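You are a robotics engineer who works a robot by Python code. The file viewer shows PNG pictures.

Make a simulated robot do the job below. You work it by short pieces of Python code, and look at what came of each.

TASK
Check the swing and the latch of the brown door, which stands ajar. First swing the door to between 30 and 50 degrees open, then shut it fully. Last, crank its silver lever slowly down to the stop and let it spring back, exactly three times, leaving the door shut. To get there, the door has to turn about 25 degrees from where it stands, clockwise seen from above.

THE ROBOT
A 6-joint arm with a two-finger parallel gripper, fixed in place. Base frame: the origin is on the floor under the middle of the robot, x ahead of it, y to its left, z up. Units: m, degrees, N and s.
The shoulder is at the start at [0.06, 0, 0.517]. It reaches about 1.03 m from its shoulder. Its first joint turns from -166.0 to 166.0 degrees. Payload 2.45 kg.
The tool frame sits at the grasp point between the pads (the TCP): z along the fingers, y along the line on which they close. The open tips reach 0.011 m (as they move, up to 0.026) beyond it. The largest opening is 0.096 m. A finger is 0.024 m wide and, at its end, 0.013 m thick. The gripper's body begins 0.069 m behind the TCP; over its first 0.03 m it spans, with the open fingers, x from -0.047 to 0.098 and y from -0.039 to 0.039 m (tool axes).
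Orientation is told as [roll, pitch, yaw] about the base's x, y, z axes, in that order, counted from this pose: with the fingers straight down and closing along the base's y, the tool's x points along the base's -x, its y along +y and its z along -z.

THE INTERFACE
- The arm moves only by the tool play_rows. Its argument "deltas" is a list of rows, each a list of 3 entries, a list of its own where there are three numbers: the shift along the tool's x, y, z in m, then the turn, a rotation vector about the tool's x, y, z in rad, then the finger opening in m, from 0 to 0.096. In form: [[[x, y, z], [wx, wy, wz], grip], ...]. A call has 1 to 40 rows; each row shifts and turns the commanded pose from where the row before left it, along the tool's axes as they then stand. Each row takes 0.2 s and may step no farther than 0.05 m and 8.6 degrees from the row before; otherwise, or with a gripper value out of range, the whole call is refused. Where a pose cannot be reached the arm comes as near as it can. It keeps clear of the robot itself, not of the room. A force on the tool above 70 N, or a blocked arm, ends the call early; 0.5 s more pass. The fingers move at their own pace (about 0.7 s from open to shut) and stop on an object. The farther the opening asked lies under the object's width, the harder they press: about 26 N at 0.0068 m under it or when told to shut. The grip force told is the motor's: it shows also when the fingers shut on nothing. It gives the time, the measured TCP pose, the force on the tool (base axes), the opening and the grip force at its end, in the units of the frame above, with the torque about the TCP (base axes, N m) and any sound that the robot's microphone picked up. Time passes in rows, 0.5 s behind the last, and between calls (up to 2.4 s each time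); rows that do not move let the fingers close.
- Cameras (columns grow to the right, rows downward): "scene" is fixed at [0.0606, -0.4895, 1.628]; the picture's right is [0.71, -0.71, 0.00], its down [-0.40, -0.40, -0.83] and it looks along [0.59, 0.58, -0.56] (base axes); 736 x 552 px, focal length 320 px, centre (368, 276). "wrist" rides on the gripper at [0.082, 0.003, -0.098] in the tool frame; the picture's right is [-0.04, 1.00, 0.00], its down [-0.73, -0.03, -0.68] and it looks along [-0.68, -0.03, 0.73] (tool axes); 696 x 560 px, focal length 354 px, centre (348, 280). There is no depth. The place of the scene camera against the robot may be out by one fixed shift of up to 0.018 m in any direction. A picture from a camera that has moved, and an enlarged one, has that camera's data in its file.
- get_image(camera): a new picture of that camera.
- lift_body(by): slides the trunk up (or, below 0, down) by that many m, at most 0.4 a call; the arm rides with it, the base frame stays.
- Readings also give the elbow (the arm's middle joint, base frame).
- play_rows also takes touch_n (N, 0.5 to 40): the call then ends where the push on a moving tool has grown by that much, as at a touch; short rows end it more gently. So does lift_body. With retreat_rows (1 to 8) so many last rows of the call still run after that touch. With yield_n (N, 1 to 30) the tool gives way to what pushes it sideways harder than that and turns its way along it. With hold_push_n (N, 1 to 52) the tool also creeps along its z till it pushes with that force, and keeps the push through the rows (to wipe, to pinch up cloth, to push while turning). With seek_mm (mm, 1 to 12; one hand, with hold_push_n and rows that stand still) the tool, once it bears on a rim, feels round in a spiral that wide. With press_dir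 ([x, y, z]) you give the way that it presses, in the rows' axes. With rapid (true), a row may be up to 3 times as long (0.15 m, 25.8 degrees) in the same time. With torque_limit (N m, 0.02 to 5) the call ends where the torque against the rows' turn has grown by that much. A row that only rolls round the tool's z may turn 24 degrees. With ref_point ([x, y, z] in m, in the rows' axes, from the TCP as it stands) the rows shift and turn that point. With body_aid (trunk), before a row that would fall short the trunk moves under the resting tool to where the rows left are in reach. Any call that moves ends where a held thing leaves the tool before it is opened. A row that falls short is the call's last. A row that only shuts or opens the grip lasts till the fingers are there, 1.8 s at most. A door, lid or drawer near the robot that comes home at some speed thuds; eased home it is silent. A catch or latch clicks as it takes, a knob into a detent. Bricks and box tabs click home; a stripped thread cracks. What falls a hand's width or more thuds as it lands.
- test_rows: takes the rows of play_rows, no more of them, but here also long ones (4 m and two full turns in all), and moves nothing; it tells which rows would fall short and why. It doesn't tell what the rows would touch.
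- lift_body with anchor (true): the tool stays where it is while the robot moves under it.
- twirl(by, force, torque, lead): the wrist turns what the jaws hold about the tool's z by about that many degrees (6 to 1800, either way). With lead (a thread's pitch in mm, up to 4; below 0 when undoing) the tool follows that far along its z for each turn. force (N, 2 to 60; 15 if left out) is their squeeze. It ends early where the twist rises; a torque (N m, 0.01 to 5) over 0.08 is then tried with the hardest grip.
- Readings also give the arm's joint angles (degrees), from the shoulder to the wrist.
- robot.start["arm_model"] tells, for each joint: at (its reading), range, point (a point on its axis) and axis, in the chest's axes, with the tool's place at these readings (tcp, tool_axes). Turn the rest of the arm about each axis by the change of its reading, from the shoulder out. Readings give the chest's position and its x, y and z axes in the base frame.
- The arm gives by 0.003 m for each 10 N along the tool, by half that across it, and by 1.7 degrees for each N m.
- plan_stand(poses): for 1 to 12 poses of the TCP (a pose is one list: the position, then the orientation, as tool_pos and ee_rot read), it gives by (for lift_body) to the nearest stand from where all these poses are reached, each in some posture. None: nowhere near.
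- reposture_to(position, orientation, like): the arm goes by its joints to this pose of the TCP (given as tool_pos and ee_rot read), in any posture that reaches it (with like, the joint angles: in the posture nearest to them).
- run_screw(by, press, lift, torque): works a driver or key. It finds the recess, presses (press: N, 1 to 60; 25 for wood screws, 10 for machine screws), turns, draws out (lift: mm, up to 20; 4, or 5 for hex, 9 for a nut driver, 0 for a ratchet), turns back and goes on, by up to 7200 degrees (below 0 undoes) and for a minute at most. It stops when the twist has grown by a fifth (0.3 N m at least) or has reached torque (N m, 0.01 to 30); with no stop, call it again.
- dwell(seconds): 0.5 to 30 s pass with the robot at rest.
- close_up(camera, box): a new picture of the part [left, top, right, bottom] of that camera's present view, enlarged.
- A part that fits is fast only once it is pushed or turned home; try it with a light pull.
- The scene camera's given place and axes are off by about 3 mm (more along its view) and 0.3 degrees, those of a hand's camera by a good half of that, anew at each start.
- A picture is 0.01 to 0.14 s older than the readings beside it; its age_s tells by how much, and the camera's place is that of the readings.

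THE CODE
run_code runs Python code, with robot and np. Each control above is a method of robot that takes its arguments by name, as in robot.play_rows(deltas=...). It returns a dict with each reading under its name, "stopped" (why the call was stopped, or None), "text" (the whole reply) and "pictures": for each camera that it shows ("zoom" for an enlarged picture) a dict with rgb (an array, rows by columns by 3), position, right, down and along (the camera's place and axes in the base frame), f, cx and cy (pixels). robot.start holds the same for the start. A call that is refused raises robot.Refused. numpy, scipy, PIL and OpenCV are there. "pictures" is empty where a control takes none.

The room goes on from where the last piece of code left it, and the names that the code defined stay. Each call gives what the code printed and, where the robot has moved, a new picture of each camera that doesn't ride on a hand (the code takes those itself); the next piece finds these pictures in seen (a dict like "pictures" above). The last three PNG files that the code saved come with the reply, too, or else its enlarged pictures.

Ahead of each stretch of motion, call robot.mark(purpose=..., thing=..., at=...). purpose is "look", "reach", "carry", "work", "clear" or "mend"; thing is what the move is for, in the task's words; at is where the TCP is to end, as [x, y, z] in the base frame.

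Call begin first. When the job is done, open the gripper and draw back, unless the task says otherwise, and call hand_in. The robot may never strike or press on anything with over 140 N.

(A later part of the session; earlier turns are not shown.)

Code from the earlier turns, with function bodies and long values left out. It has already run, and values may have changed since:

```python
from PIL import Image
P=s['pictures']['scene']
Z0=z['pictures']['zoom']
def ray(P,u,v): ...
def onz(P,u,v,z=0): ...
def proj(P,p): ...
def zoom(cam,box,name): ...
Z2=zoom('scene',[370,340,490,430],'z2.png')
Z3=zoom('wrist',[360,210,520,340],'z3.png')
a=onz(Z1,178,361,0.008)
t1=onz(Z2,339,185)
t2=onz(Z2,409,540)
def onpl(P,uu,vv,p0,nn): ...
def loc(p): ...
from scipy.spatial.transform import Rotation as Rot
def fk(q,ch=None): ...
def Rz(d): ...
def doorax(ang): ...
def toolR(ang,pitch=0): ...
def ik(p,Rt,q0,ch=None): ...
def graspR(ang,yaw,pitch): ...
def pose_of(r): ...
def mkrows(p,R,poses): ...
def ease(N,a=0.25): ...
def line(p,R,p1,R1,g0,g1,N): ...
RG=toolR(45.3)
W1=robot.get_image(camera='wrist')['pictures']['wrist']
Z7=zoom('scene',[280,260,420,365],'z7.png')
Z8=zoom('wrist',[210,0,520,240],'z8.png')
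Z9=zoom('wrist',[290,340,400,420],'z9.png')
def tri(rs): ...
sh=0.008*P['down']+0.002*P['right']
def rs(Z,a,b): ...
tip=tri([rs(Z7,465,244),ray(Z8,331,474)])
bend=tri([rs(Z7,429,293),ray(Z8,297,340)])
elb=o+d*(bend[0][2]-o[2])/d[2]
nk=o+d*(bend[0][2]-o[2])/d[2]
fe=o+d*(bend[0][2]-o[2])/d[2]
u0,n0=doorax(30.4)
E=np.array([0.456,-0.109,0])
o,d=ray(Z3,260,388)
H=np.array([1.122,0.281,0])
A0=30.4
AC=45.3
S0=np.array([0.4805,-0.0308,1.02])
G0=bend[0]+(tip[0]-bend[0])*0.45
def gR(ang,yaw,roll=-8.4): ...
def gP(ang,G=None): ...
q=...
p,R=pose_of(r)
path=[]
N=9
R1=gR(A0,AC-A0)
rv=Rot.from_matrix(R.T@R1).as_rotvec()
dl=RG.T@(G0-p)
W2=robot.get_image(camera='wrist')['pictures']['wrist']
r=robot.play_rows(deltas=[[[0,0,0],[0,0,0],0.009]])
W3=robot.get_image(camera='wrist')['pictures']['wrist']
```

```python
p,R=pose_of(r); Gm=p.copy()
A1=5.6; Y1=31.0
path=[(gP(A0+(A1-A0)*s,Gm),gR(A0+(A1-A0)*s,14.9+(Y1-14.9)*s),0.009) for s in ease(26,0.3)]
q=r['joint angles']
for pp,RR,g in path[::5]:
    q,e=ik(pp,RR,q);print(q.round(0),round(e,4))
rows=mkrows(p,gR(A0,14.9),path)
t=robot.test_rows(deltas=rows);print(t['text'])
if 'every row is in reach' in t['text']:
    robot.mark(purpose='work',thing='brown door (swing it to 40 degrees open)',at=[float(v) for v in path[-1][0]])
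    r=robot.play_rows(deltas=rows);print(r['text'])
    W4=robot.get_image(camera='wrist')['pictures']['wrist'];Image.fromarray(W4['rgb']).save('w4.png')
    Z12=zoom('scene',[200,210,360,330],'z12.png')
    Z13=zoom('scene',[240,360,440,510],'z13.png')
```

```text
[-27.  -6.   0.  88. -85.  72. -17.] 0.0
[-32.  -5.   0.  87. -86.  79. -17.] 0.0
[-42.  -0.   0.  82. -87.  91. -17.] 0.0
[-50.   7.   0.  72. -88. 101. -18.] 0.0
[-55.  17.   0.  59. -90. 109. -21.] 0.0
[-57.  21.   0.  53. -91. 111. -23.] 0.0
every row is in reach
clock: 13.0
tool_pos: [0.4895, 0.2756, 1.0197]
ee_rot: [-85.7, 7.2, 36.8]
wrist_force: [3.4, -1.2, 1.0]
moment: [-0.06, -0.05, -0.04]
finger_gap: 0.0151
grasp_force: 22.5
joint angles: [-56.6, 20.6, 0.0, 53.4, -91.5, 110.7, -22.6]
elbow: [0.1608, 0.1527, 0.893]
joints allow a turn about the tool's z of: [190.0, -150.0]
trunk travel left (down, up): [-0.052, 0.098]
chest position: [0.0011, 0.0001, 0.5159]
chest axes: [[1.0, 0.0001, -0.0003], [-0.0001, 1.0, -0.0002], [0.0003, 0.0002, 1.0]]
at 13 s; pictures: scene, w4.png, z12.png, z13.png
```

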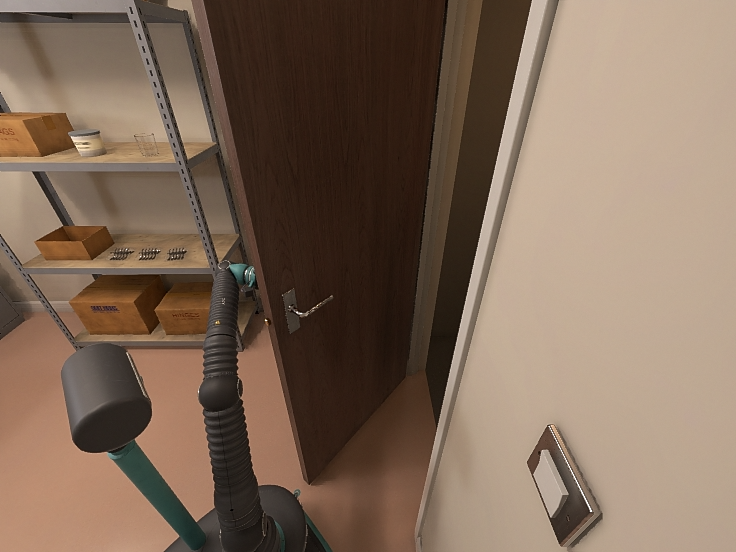

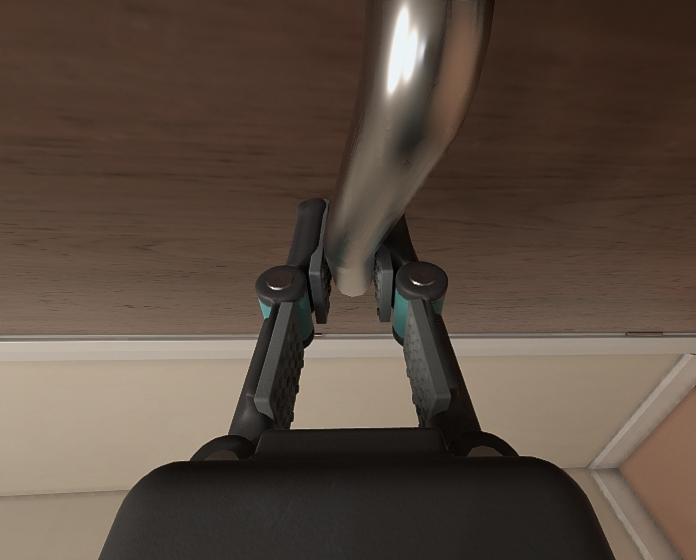

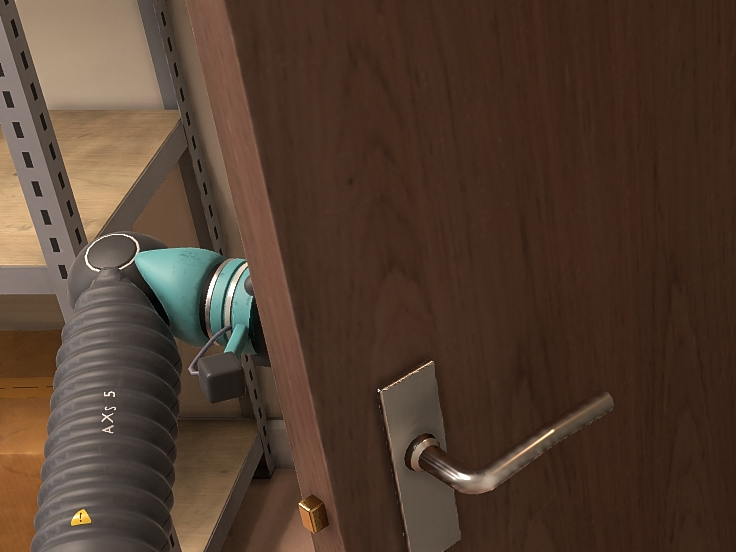

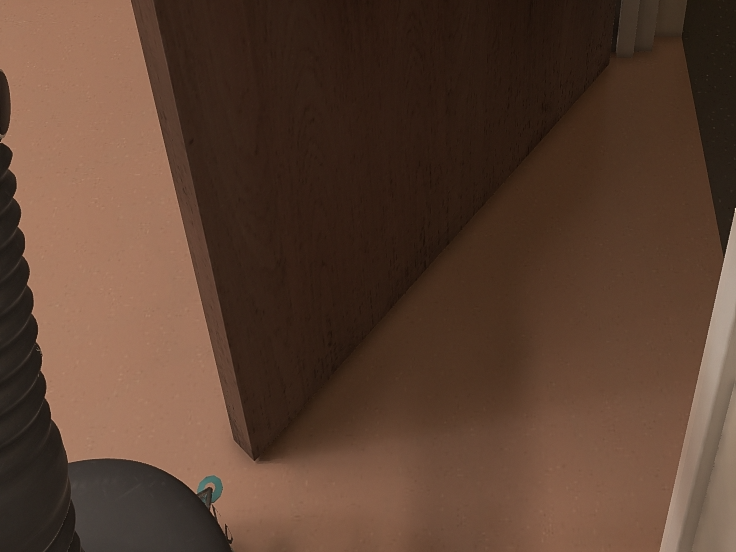

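```python
b1=onz(Z13,255,460,0.008);c1=onz(Z13,609,63,0.008)
a1=np.degrees(np.arctan2(*(c1-b1)[1::-1]));print('door line',a1,'open',45.4-a1,b1,c1)
if 33<45.4-a1<47:
    A2=42.3
    pc,Rc=path[-1][0],path[-1][1]
    path=[(gP(A1+(A2-A1)*s,Gm),gR(A1+(A2-A1)*s,Y1+(3-Y1)*s),0.009) for s in ease(32,0.28)]
    rows=mkrows(pc,Rc,path)
    robot.mark(purpose='work',thing='brown door (shut it)',at=[float(v) for v in gP(AC,Gm)])
    r=robot.play_rows(deltas=rows);print(r['text']);print(path[-1][0])
    W5=robot.get_image(camera='wrist')['pictures']['wrist'];Image.fromarray(W5['rgb']).save('w5.png')
    Z14=zoom('scene',[370,270,500,370],'z14.png')
```

```text
door line 5.1975424038831175 open 40.20245759611688 [0.3523 0.1817 0.008 ] [1.1326 0.2527 0.008 ]
clock: 19.7
tool_pos: [0.6186, -0.1019, 1.0193]
ee_rot: [-89.7, 8.5, 45.5]
wrist_force: [1.7, 1.1, -3.4]
moment: [0.12, -0.16, 0.16]
finger_gap: 0.0151
grasp_force: 22.9
joint angles: [-7.6, -1.7, 0.0, 84.6, -84.2, 52.6, -17.7]
elbow: [0.0896, 0.0021, 0.9321]
joints allow a turn about the tool's z of: [190.0, -150.0]
trunk travel left (down, up): [-0.052, 0.098]
chest position: [0.0011, 0.0001, 0.5159]
chest axes: [[1.0, 0.0, -0.0003], [0.0, 1.0, -0.0002], [0.0003, 0.0002, 1.0]]
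[ 0.6181 -0.1017  1.0192]
at 20 s; pictures: scene, w5.png, z14.png
```

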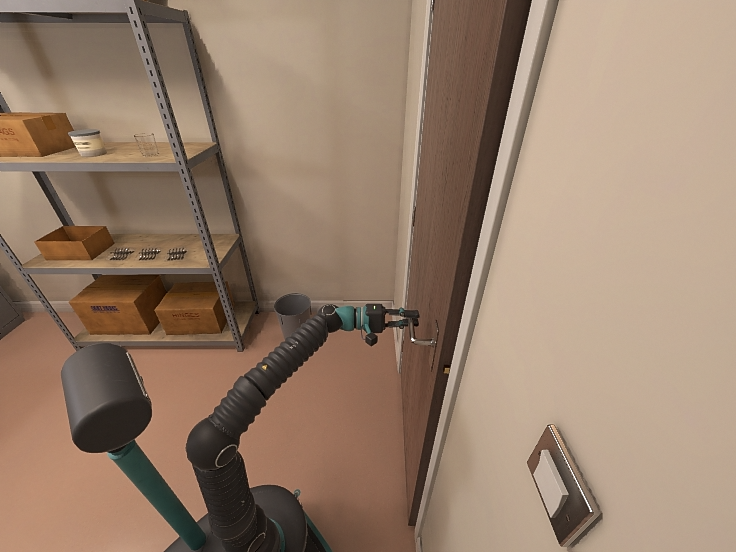

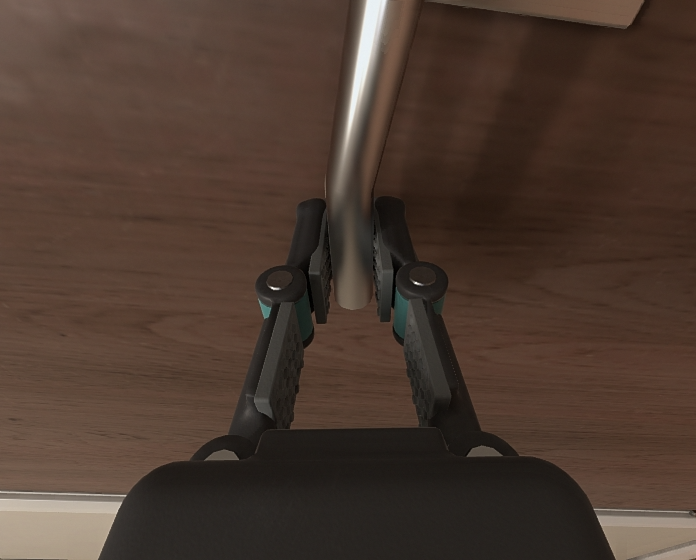

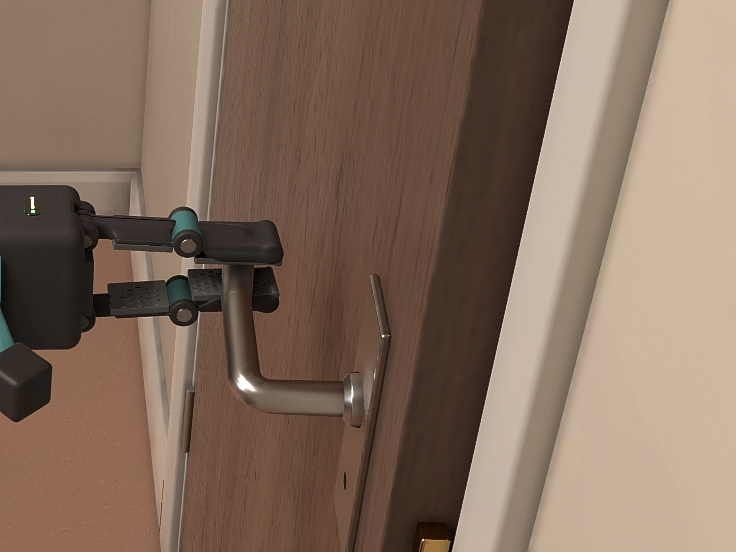

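```python
pc,Rc=path[-1][0],path[-1][1]
A3=46.2
path=[(gP(A2+(A3-A2)*s,Gm),gR(A2+(A3-A2)*s,45.3-(A2+(A3-A2)*s)),0.009) for s in ease(18,0.2)]
r=robot.play_rows(deltas=mkrows(pc,Rc,path),touch_n=22);print(r['text'])
def doorang(r):
    v=np.array(r['tool_pos'])-H;v0=Gm-H
    return A0+np.degrees(np.arctan2(np.cross(v0,v)[2],v0[:2]@v[:2]))
print(doorang(r),path[-1][0])
W6=robot.get_image(camera='wrist')['pictures']['wrist'];Image.fromarray(W6['rgb']).save('w6.png')
Z15=zoom('scene',[370,290,500,390],'z15.png')
```

```text
clock: 22.5
tool_pos: [0.6307, -0.1171, 1.0191]
ee_rot: [-89.6, 8.3, 45.6]
wrist_force: [1.3, 1.6, -0.1]
moment: [0.16, -0.04, 0.13]
finger_gap: 0.0151
grasp_force: 22.5
joint angles: [-5.3, -0.3, 0.0, 83.0, -83.4, 50.2, -18.1]
elbow: [0.0976, 0.0056, 0.9338]
joints allow a turn about the tool's z of: [190.0, -150.0]
trunk travel left (down, up): [-0.052, 0.098]
chest position: [0.0014, 0.0001, 0.516]
chest axes: [[1.0, -0.0011, -0.0004], [0.0011, 1.0, -0.0002], [0.0004, 0.0002, 1.0]]
stopped in row 12: the force on the tool changed by as much as was asked; the commanded pose now lies on the row's line, as far along as the tool got
44.100071898642554 [ 0.6453 -0.1351  1.0192]
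at 23 s; pictures: scene, w6.png, z15.png
```

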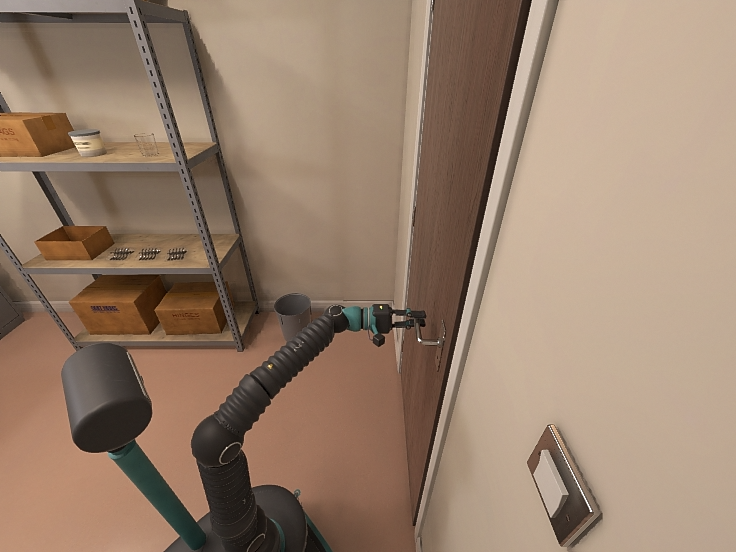

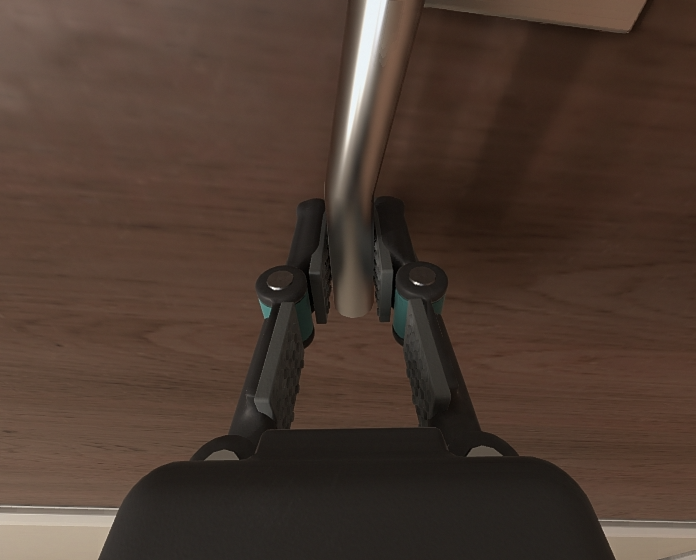

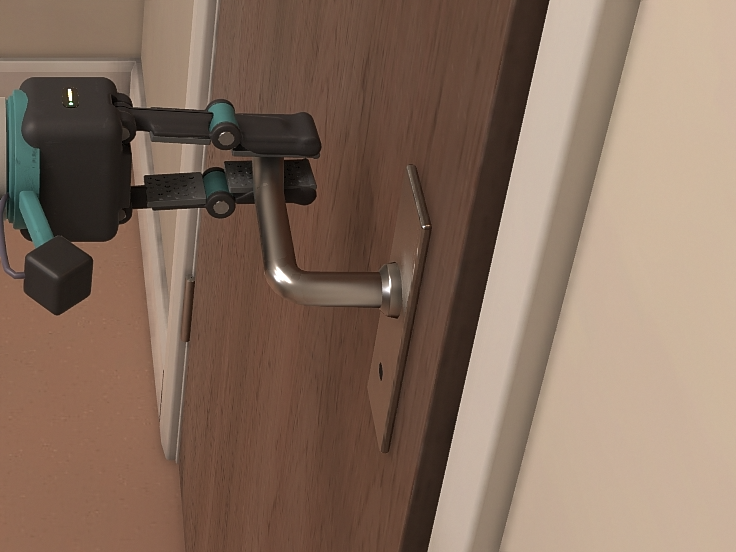

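```python
im=Image.new('RGB',(1200,400))
im.paste(Image.fromarray(Z0['rgb']).crop((265,415,345,495)).resize((400,400),Image.LANCZOS),(0,0))
im.paste(Image.fromarray(Z12['rgb']).crop((280,480,350,550)).resize((400,400),Image.LANCZOS),(400,0))
im.paste(Image.fromarray(Z14['rgb']).crop((400,482,470,552)).resize((400,400),Image.LANCZOS),(800,0))
im=Image.fromarray((255*(np.array(im)/255.)**0.6).astype(np.uint8));im.save('bolt.png')
Z16=zoom('scene',[410,330,490,390],'z16.png')
Z17=zoom('scene',[370,480,466,552],'z17.png')
```

```text
at 23 s; pictures: bolt.png, z16.png, z17.png
```

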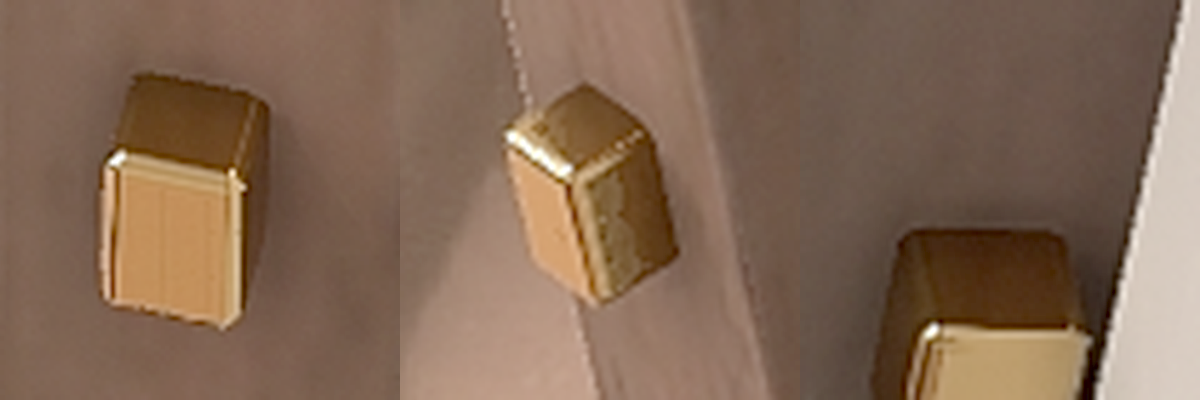

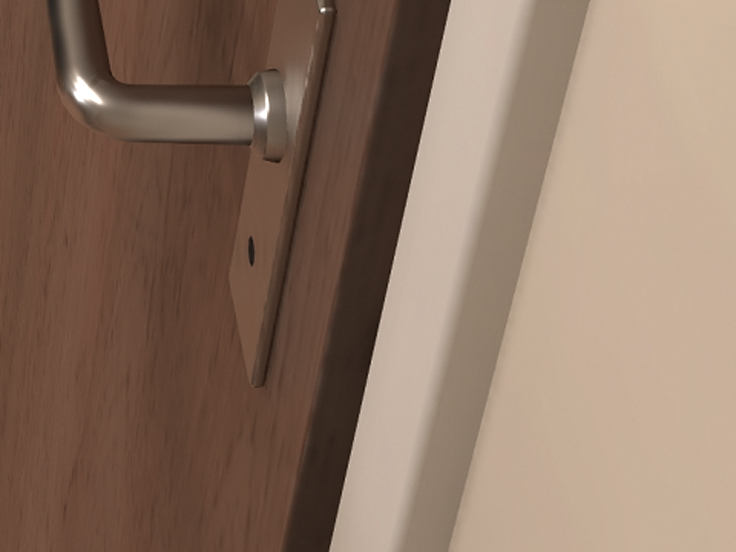

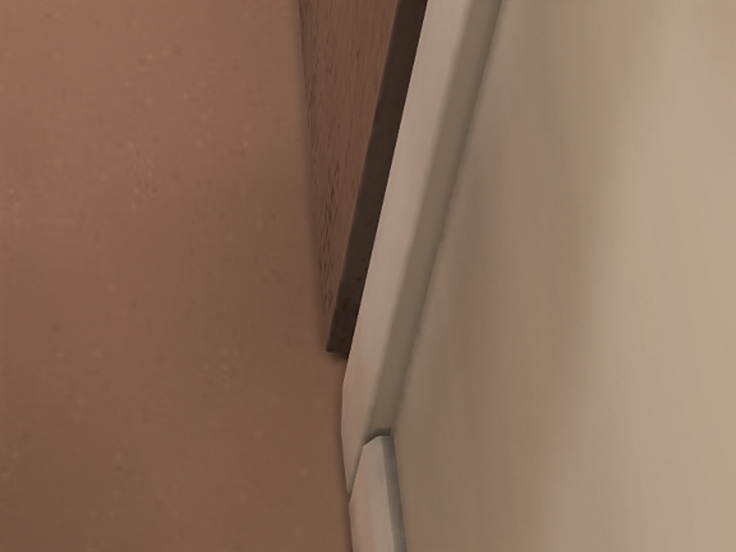

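```python
p,R=pose_of(r)
uC,nC=doorax(45.0)
tdir=np.cross([0,0,1],(p-H)*[1,1,0]);tdir/=np.linalg.norm(tdir);print(tdir)
path=[(p+tdir*0.013*s,R,0.0) for s in ease(8,0.2)]
path+= [path[-1]]*2
r=robot.play_rows(deltas=mkrows(p,R,path),touch_n=40);print(r['text'])
print(doorang(r),path[-1][0])
W7=robot.get_image(camera='wrist')['pictures']['wrist'];Image.fromarray(W7['rgb']).save('w7.png')
Z18=zoom('scene',[370,290,500,390],'z18.png')
```

```text
[ 0.6296 -0.777   0.    ]
clock: 24.7
tool_pos: [0.6327, -0.1204, 1.02]
ee_rot: [-90.2, 8.5, 45.6]
wrist_force: [-11.1, 12.5, -5.8]
mean force: [-10.78, 13.99, -5.61]
moment: [0.14, -0.12, 0.05]
finger_gap: 0.0148
grasp_force: 22.7
joint angles: [-4.6, 0.0, 0.0, 83.0, -84.1, 49.3, -17.6]
elbow: [0.1007, 0.0049, 0.9377]
joints allow a turn about the tool's z of: [190.0, -150.0]
trunk travel left (down, up): [-0.052, 0.098]
chest position: [0.0009, 0.0004, 0.5159]
chest axes: [[1.0, 0.0001, 0.0002], [-0.0001, 1.0, -0.001], [-0.0002, 0.001, 1.0]]
44.44618284687008 [ 0.6389 -0.1272  1.0191]
at 25 s; pictures: scene, w7.png, z18.png
```

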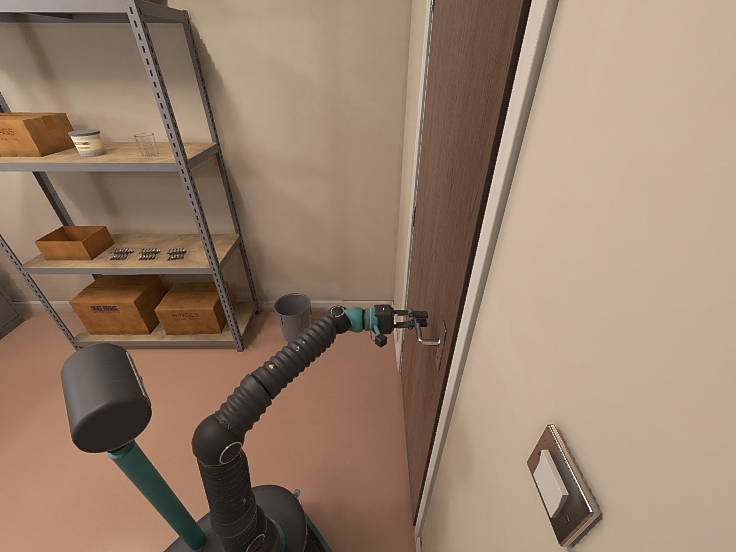

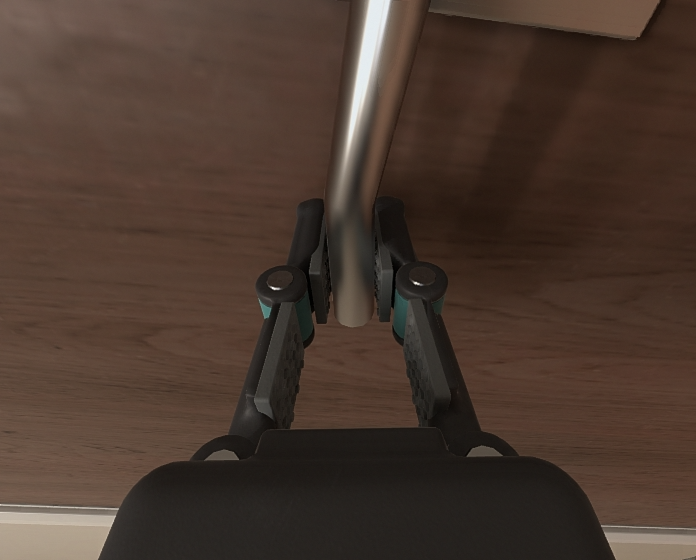

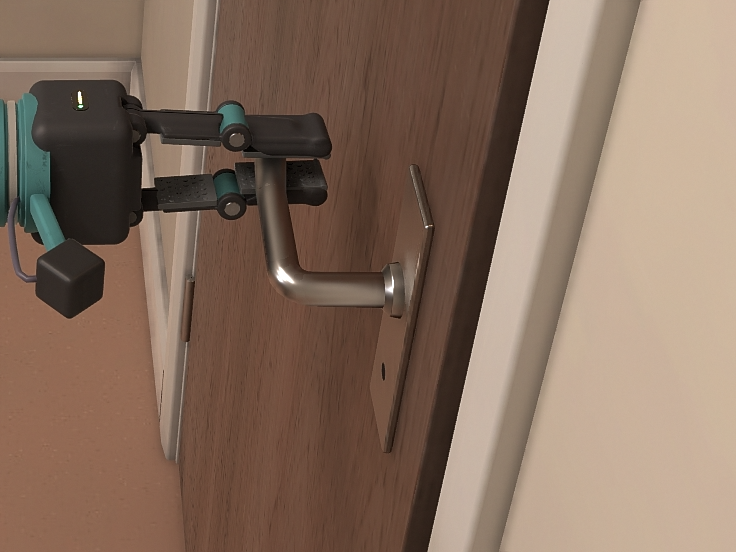

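```python
robot.mark(purpose='work',thing='brown door (push it shut)',at=[float(v) for v in gP(AC,Gm)-nC*0.028])
r=robot.play_rows(deltas=[[[0,0,0],[0,0,0],0.032]]);print(r['text'])
p,R=pose_of(r)
path=[(p-nC*0.045*s,R,0.032) for s in ease(20,0.1)]
r=robot.play_rows(deltas=mkrows(p,R,path),touch_n=40);print(r['text'])
print((np.array(r['tool_pos'])-p)@-nC)
W8=robot.get_image(camera='wrist')['pictures']['wrist'];Image.fromarray(W8['rgb']).save('w8.png')
Z19=zoom('scene',[370,290,500,390],'z19.png')
```

```text
clock: 26.7
tool_pos: [0.6325, -0.12, 1.0203]
ee_rot: [-90.3, 8.4, 45.5]
wrist_force: [-0.5, -1.1, 0.0]
mean force: [0.53, 0.03, -1.31]
moment: [0.0, 0.03, 0.0]
finger_gap: 0.0317
grasp_force: 0.0
joint angles: [-4.8, 0.0, 0.0, 83.1, -84.4, 49.5, -17.4]
elbow: [0.1007, 0.0049, 0.9377]
joints allow a turn about the tool's z of: [190.0, -150.0]
trunk travel left (down, up): [-0.052, 0.098]
chest position: [0.001, 0.0001, 0.5159]
chest axes: [[1.0, -0.0001, -0.0001], [0.0001, 1.0, -0.0001], [0.0001, 0.0001, 1.0]]
clock: 30.9
tool_pos: [0.6526, -0.1415, 1.0211]
ee_rot: [-89.8, 8.3, 44.8]
wrist_force: [-7.4, 7.3, -0.7]
moment: [0.06, 0.0, -0.16]
finger_gap: 0.0317
grasp_force: 2.7
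joint angles: [-2.1, 3.0, 0.0, 79.2, -82.5, 47.7, -19.1]
elbow: [0.1216, 0.0012, 0.9286]
joints allow a turn about the tool's z of: [190.0, -150.0]
trunk travel left (down, up): [-0.052, 0.098]
chest position: [0.0011, 0.0003, 0.516]
chest axes: [[1.0, -0.0018, 0.0003], [0.0018, 1.0, -0.0006], [-0.0003, 0.0006, 1.0]]
stopped in row 18: the force on the tool changed by as much as was asked; the commanded pose now lies on the row's line, as far along as the tool got
0.029415642097360375
at 31 s; pictures: scene, w8.png, z19.png
```

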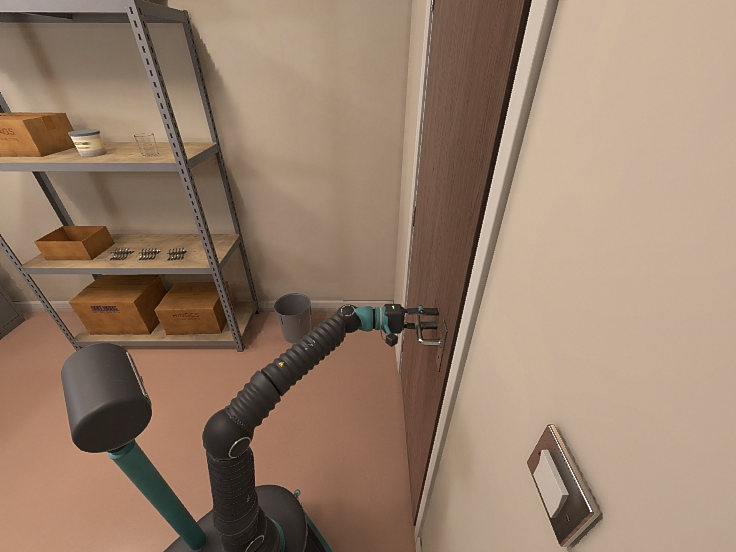

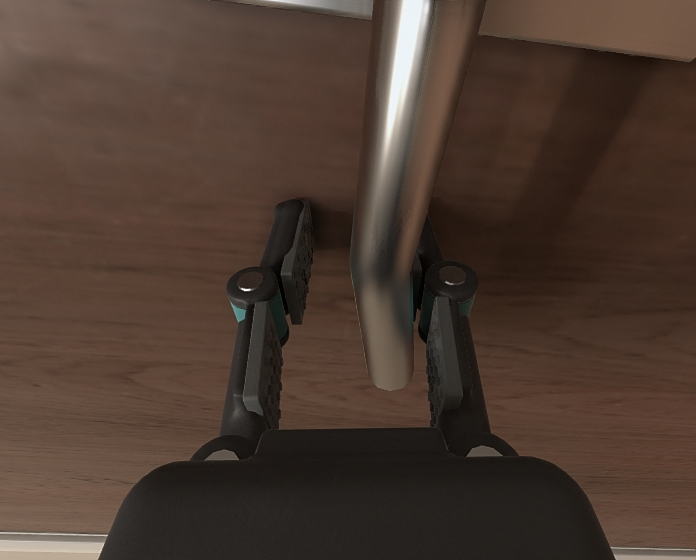

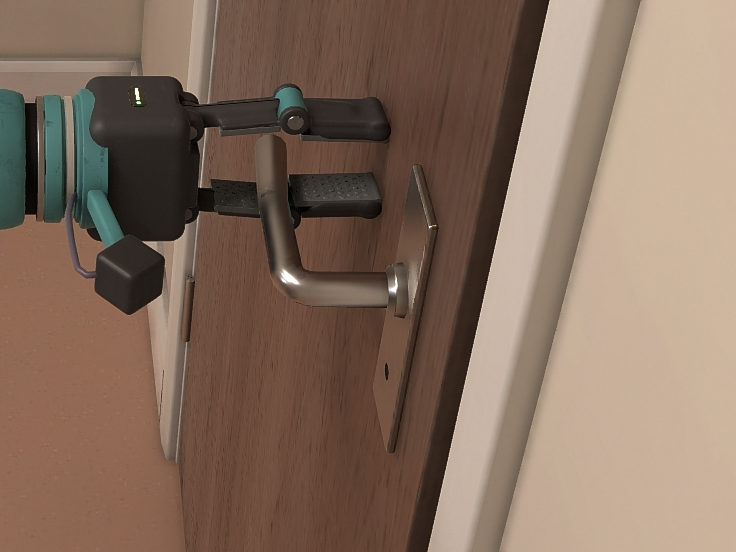

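```python
uW,nW=doorax(45.1)
def L(p): return np.array([(p-H)@uW,(p-H)@nW,p[2]])
print('hinge side: door',L(onz(Z3,209,161,0.008)),'jamb',L(onz(Z3,216,162,0)),'casing',L(onz(Z3,227,156,0)),L(onz(Z3,272,190,0)),'skirt',L(onz(Z3,278,192)),L(onz(Z3,588,450)))
Z20=zoom('scene',[380,492,460,552],'z20.png')
Z21=zoom('scene',[360,340,480,430],'z21.png')
Z22=zoom('scene',[380,0,580,150],'z22.png')
print('latch side: door',L(onz(Z17,326,350,0.008)),'casing',L(onz(Z17,343,385,0)),L(onz(Z17,341,425,0)),L(onz(Z17,348,495,0)))
print('start corner',L(a), 'far hinge jamb pts',L(onz(Z2,229,219)),L(onz(Z2,258,217)),L(onz(Z2,260,209)),L(onz(Z2,291,208)),L(onz(Z2,294,184)),L(onz(Z2,339,184)))
print(L(t1),L(t2))
```

```text
hinge side: door [-0.0007 -0.0024  0.008 ] jamb [ 0.0095 -0.0028 -0.    ] casing [0.0113 0.0069 0.    ] [ 0.0634  0.009  -0.    ] skirt [0.0685 0.0109 0.    ] [0.5207 0.0107 0.    ]
latch side: door [-0.7703  0.0194  0.008 ] casing [-0.7835  0.011   0.    ] [-0.8012  0.0143  0.    ] [-0.8312  0.0143  0.    ]
start corner [-0.7456  0.2016  0.008 ] far hinge jamb pts [ 0.0043 -0.0412  0.    ] [ 0.0067 -0.0708  0.    ] [ 0.0167 -0.074   0.    ] [ 0.0178 -0.1058  0.    ] [ 0.0482 -0.1129  0.    ] [ 0.048  -0.1593  0.    ]
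[ 0.0467 -0.1591  0.    ] [-0.337  -0.1617  0.    ]
at 31 s; pictures: z20.png, z21.png, z22.png
```

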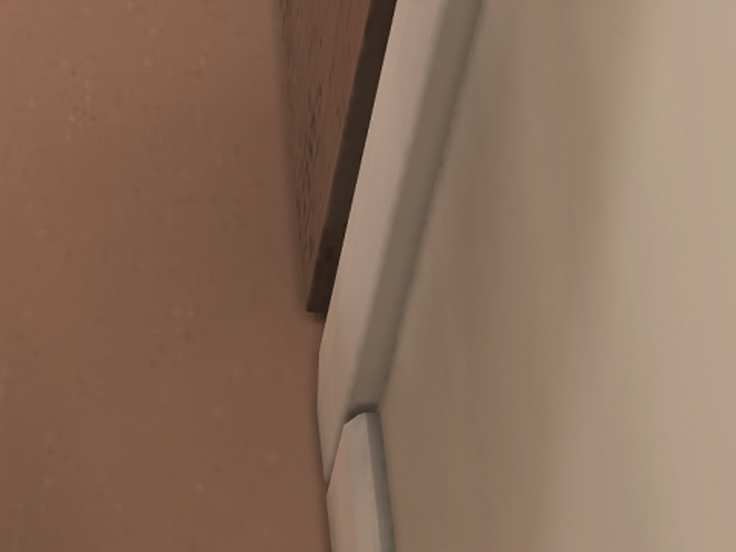

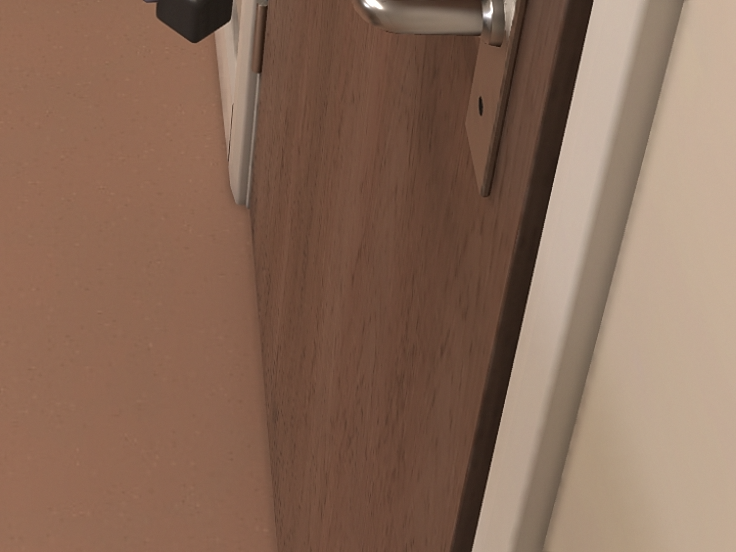

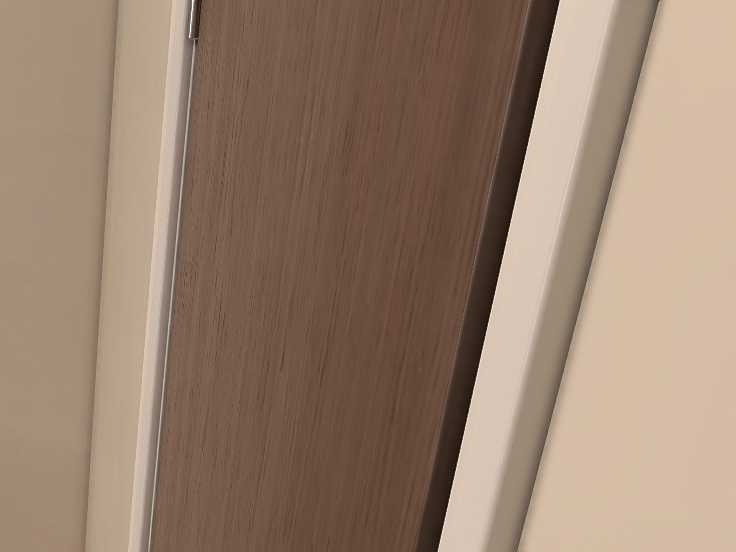

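```python
p,R=pose_of(r); p_touch=p.copy()
path=[(p-nC*0.028*s,R,0.032) for s in ease(16,0.1)]
r=robot.play_rows(deltas=mkrows(p,R,path),touch_n=40);print(r['text'])
print((np.array(r['tool_pos'])-p)@-nC)
W9=robot.get_image(camera='wrist')['pictures']['wrist'];Image.fromarray(W9['rgb']).save('w9.png')
Z23=zoom('scene',[370,290,500,390],'z23.png')
```

```text
clock: 33.2
tool_pos: [0.652, -0.1432, 1.0225]
ee_rot: [-90.2, 8.7, 44.9]
wrist_force: [-4.1, 9.4, 0.3]
moment: [-0.08, -0.02, 0.04]
finger_gap: 0.0317
grasp_force: 0.0
joint angles: [-1.9, 2.8, 0.0, 79.6, -83.2, 47.2, -18.9]
elbow: [0.1215, 0.0023, 0.9321]
joints allow a turn about the tool's z of: [190.0, -150.0]
trunk travel left (down, up): [-0.052, 0.098]
chest position: [0.0012, 0.0004, 0.516]
chest axes: [[1.0, -0.0017, 0.0002], [0.0017, 1.0, -0.0008], [-0.0002, 0.0008, 1.0]]
stopped in row 9: the force on the tool changed by as much as was asked; the commanded pose now lies on the row's line, as far along as the tool got
0.0007778174593052541
at 33 s; pictures: scene, w9.png, z23.png
```

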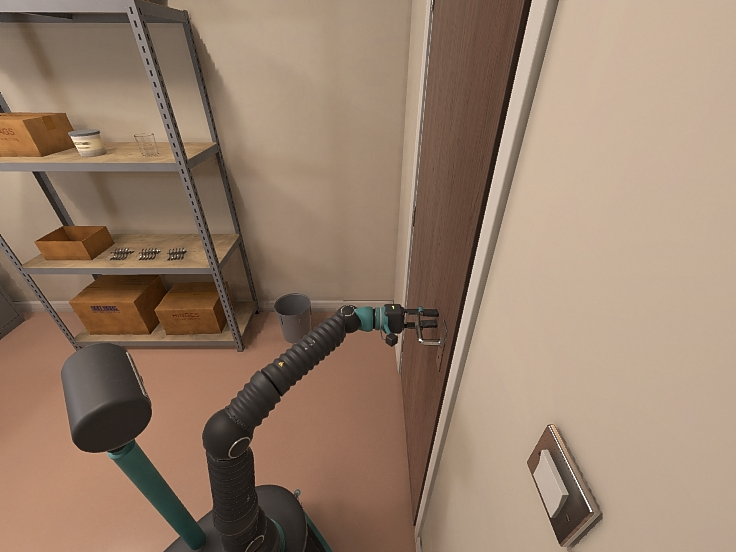

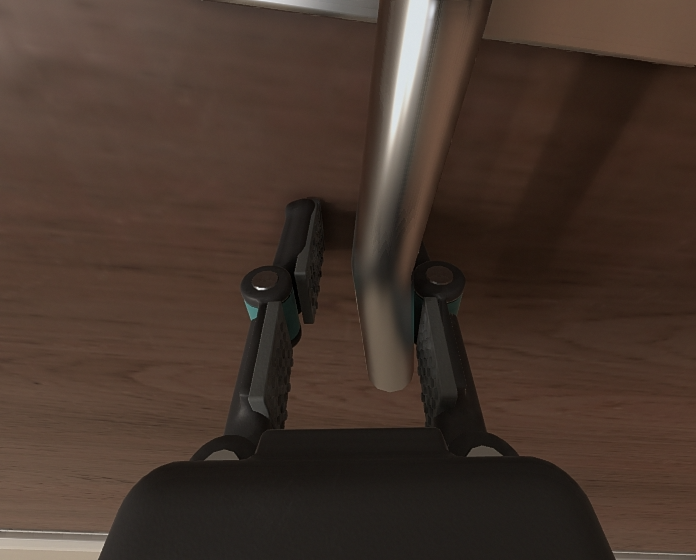

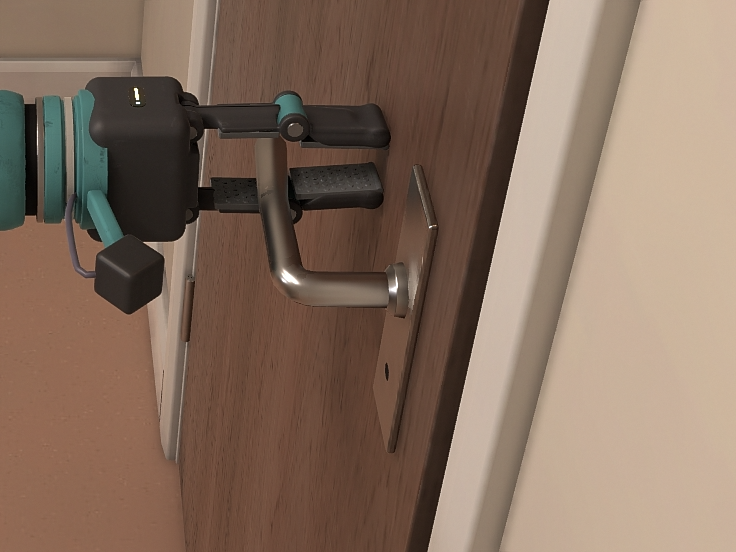

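```python
p,R=pose_of(r)
AD=44.1;uD,nD=doorax(AD)
F=p+R[:,2]*0.0255
def LD(x): return np.array([(x-H)@uD,(x-F)@nD,x[2]])
print('tcp',LD(p))
print('S0',LD(H+Rz(AD-A0)@(S0-H)),'G',LD(gP(AD,Gm)),'tip',LD(gP(AD,np.array([0.5769,0.0222,1.0158]))))
for px in ((280,9),(500,38),(690,63)): print('plate edge wrist',LD(onpl(W9,*px,F+nD*0.003,nD)))
def onpl_s(Z,a,b,p0,nn):
    o,d=rs(Z,a,b);return o+d*((p0-o)@nn)/(d@nn)
ez=np.array([0,0,1.])
for px in ((414,166),(431,228)): print('plate top',LD(onpl_s(Z23,*px,ez*1.079,ez)))
for px in ((372,388),(391,452)): print('plate bot',LD(onpl_s(Z23,*px,ez*0.929,ez)))
for px in ((386,289),(330,289),(289,283)): print('neck',LD(onpl_s(Z23,*px,ez*1.02,ez)))
print('tip',LD(onpl_s(Z19,269,143,ez*1.016,ez)))
print('tip wrist',LD(tri([ray(W9,391,378),ray(W7,353,314),rs(Z19,269,143)])[0]))
print('finger corner proj',[proj({**Z23,'position':Z23['position']+sh},p+R@np.array([x,0.012,0.0255])) for x in(-0.012,0.012)])
```

```text
tcp [-0.6327  0.0255  1.0225]
S0 [-0.7111  0.0587  1.02  ] G [-0.6303  0.0591  1.0192] tip [-0.6011  0.0557  1.0158]
plate edge wrist [-0.6987  0.003   1.0485]
plate edge wrist [-0.6992  0.003   0.9866]
plate edge wrist [-0.6997  0.003   0.9287]
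plate top [-0.6965  0.0055  1.079 ]
plate top [-0.7366  0.0054  1.079 ]
plate bot [-0.6951  0.0066  0.929 ]
plate bot [-0.7349  0.0039  0.929 ]
neck [-0.7157  0.0142  1.02  ]
neck [-0.716   0.0402  1.02  ]
neck [-0.7125  0.0588  1.02  ]
tip [-0.6095  0.0562  1.016 ]
tip wrist [-0.6034  0.0558  1.0099]
finger corner proj [array([380.3266, 171.1303]), array([389.7196, 197.8391])]
at 33 s; pictures: none, as the robot has not moved
```

```python
def DP(uu,nn,z): return H+uD*uu+nD*((F-H)@nD+nn)+ez*z
S=DP(-0.718,0.055,1.020);G=DP(-0.632,0.055,1.0195);RGc=gR(AD,0)
def crank(th,G=G,S=S,R0=RGc,n=nD):
    Q=Rot.from_rotvec(n*np.radians(th)).as_matrix()
    return S+Q@(G-S),Q@R0
print(G,crank(30)[0])
assert crank(30)[0][2]<1.0
robot.mark(purpose='reach',thing='silver lever (to draw the bolt)',at=[float(v) for v in G])
path=line(p,R,G,RGc,0.036,0.036,4)+[(G,RGc,0.0)]
r=robot.play_rows(deltas=mkrows(p,R,path));print(r['text'])
W10=robot.get_image(camera='wrist')['pictures']['wrist'];Image.fromarray(W10['rgb']).save('w10.png')
robot.mark(purpose='work',thing='brown door (draw the bolt and shut it fully)',at=[float(v) for v in crank(25)[0]-nD*0.014])
th=14
path=[(*crank(th*s),0.0) for s in ease(6,0.2)]
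r=robot.play_rows(deltas=mkrows(G,RGc,path),hold_push_n=7);print(r['text'])
def rep(r):
    p,R=pose_of(r);f=np.array(r.get('mean force',r['wrist_force']));m=np.array(r['moment'])
    print('loc',LD(p),'angle',round(np.degrees(np.arctan2(S[2]-p[2],(p-S)@uD)),1),'F u,n,z',np.array([f@uD,f@nD,f[2]]).round(1),'torque',round((np.cross(p-S,f)+m)@nD,2))
rep(r)
W11=robot.get_image(camera='wrist')['pictures']['wrist'];Image.fromarray(W11['rgb']).save('w11.png')
Z24=zoom('scene',[370,290,500,390],'z24.png')
```

```text
[ 0.632  -0.1215  1.0195] [ 0.6235 -0.1297  0.9766]
clock: 35.2
tool_pos: [0.6361, -0.1214, 1.0193]
ee_rot: [-89.9, 8.4, 44.6]
wrist_force: [-0.6, -1.1, 1.8]
moment: [-0.03, 0.04, 0.0]
finger_gap: 0.0149
grasp_force: 26.4
joint angles: [-4.7, 0.7, 0.0, 82.2, -83.8, 50.5, -17.8]
elbow: [0.1058, 0.0044, 0.9355]
joints allow a turn about the tool's z of: [190.0, -150.0]
trunk travel left (down, up): [-0.052, 0.098]
chest position: [0.001, 0.0001, 0.5159]
chest axes: [[1.0, 0.0002, 0.0], [-0.0002, 1.0, -0.0001], [0.0, 0.0001, 1.0]]
heard: thud
clock: 36.8
tool_pos: [0.6365, -0.1284, 0.9987]
ee_rot: [-89.8, 22.1, 44.8]
wrist_force: [-4.7, 0.8, 2.0]
moment: [0.09, 0.0, 0.26]
finger_gap: 0.0149
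grasp_force: 26.6
joint angles: [-3.9, 0.2, 0.0, 85.8, -86.3, 49.4, -27.7]
elbow: [0.1002, 0.0034, 0.9352]
joints allow a turn about the tool's z of: [200.0, -140.0]
trunk travel left (down, up): [-0.052, 0.098]
chest position: [0.0008, 0.0001, 0.5159]
chest axes: [[1.0, -0.0001, 0.0004], [0.0001, 1.0, -0.0001], [-0.0004, 0.0001, 1.0]]
loc [-0.6336  0.0469  0.9987] angle 14.2 F u,n,z [-2.8  3.8  2. ] torque -0.17
at 37 s; pictures: scene, w10.png, w11.png, z24.png
```

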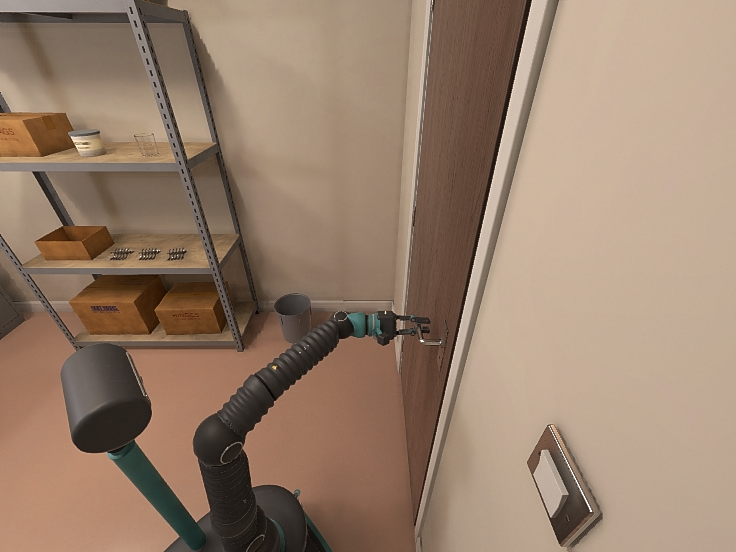

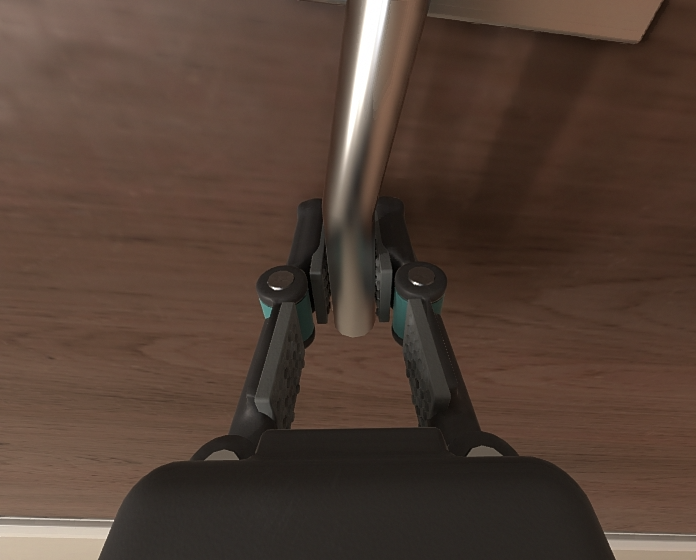

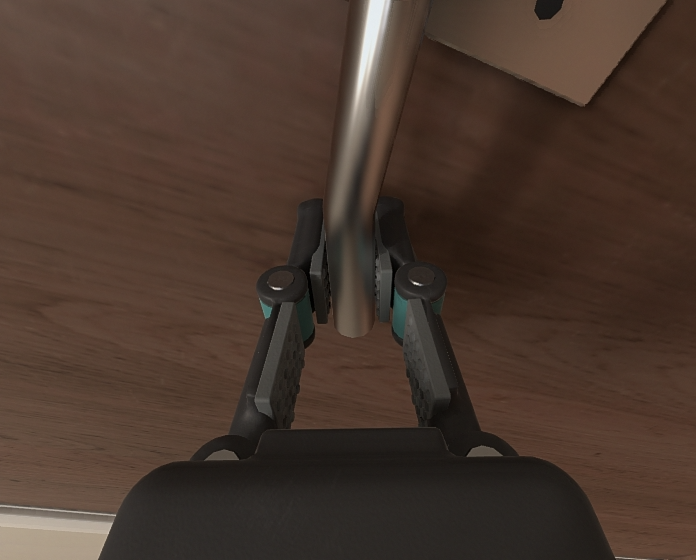

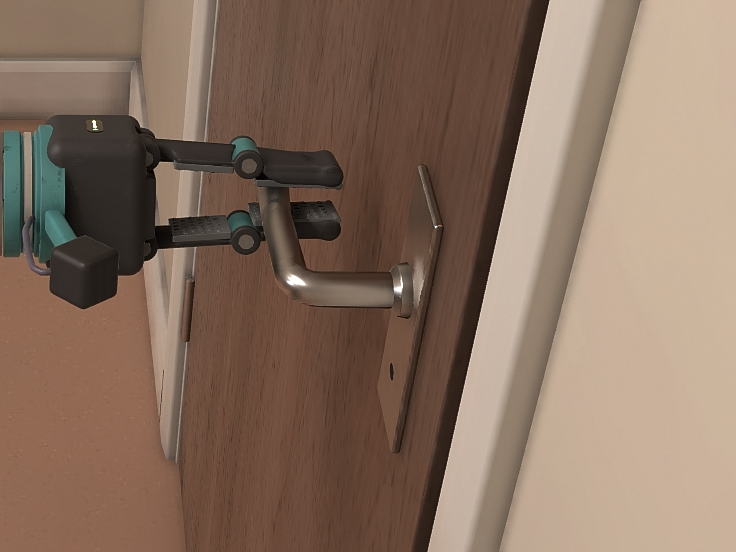

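```python
p,R=pose_of(r)
path=[(p+tdir*0.016*s,R,0.0) for s in ease(10,0.1)]
r=robot.play_rows(deltas=mkrows(p,R,path),touch_n=10);print(r['text']);rep(r)
W12=robot.get_image(camera='wrist')['pictures']['wrist'];Image.fromarray(W12['rgb']).save('w12.png')
Z25=zoom('scene',[370,290,500,390],'z25.png')
```

```text
clock: 38.2
tool_pos: [0.6366, -0.1284, 0.9988]
ee_rot: [-89.8, 22.1, 44.7]
wrist_force: [-2.9, 1.5, 1.6]
moment: [-0.05, -0.05, 0.11]
finger_gap: 0.0149
grasp_force: 26.5
joint angles: [-3.9, 0.3, 0.0, 85.8, -86.3, 49.5, -27.6]
elbow: [0.1002, 0.0034, 0.9352]
joints allow a turn about the tool's z of: [200.0, -140.0]
trunk travel left (down, up): [-0.052, 0.098]
chest position: [0.001, 0.0001, 0.5159]
chest axes: [[1.0, -0.0004, 0.0003], [0.0004, 1.0, -0.0002], [-0.0003, 0.0002, 1.0]]
stopped in row 4: the force on the tool changed by as much as was asked; the commanded pose now lies on the row's line, as far along as the tool got
loc [-0.6335  0.0468  0.9988] angle 14.1 F u,n,z [-1.   3.1  1.6] torque -0.11
at 38 s; pictures: scene, w12.png, z25.png
```

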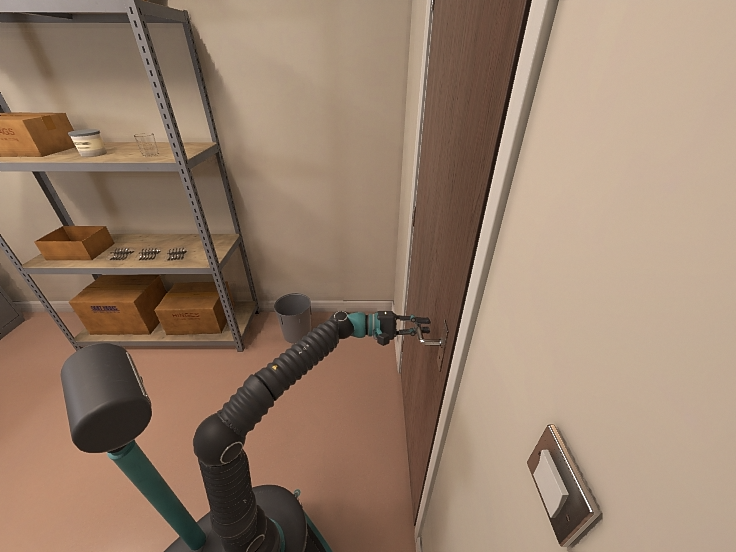

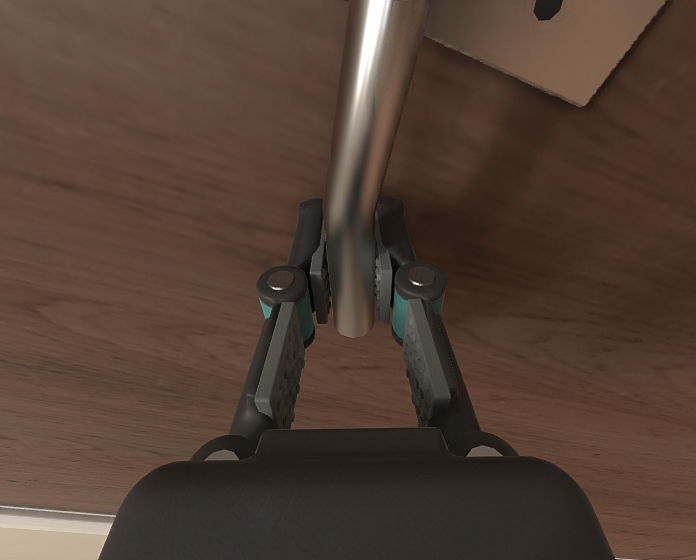

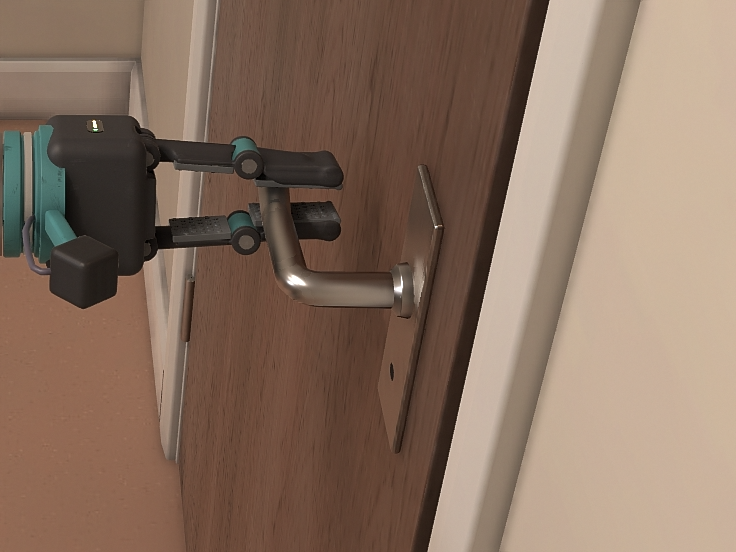

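```python
def turn_more(r,dth,N,**kw):
    p,R=pose_of(r)
    path=[(*crank(dth*s,G=p,R0=R),0.0) for s in np.arange(1,N+1)/N]
    return robot.play_rows(deltas=mkrows(p,R,path),**kw)
r=turn_more(r,7,4,hold_push_n=9);print(r['text']);rep(r)
W13=robot.get_image(camera='wrist')['pictures']['wrist'];Image.fromarray(W13['rgb']).save('w13.png')
Z26=zoom('scene',[370,290,500,390],'z26.png')
```

```text
clock: 39.3
tool_pos: [0.6349, -0.1336, 0.989]
ee_rot: [-89.8, 28.9, 44.7]
wrist_force: [-4.9, 2.1, 1.4]
moment: [0.13, -0.14, -0.01]
finger_gap: 0.0149
grasp_force: 26.2
joint angles: [-3.4, -0.2, 0.0, 87.7, -87.5, 48.8, -32.4]
elbow: [0.0997, 0.0022, 0.9338]
joints allow a turn about the tool's z of: [200.0, -140.0]
trunk travel left (down, up): [-0.052, 0.098]
chest position: [0.0008, 0.0001, 0.5159]
chest axes: [[1.0, 0.0, 0.0003], [0.0, 1.0, -0.0002], [-0.0003, 0.0002, 1.0]]
loc [-0.6383  0.0443  0.989 ] angle 21.3 F u,n,z [-2.1  4.9  1.4] torque -0.24
at 39 s; pictures: scene, w13.png, z26.png
```

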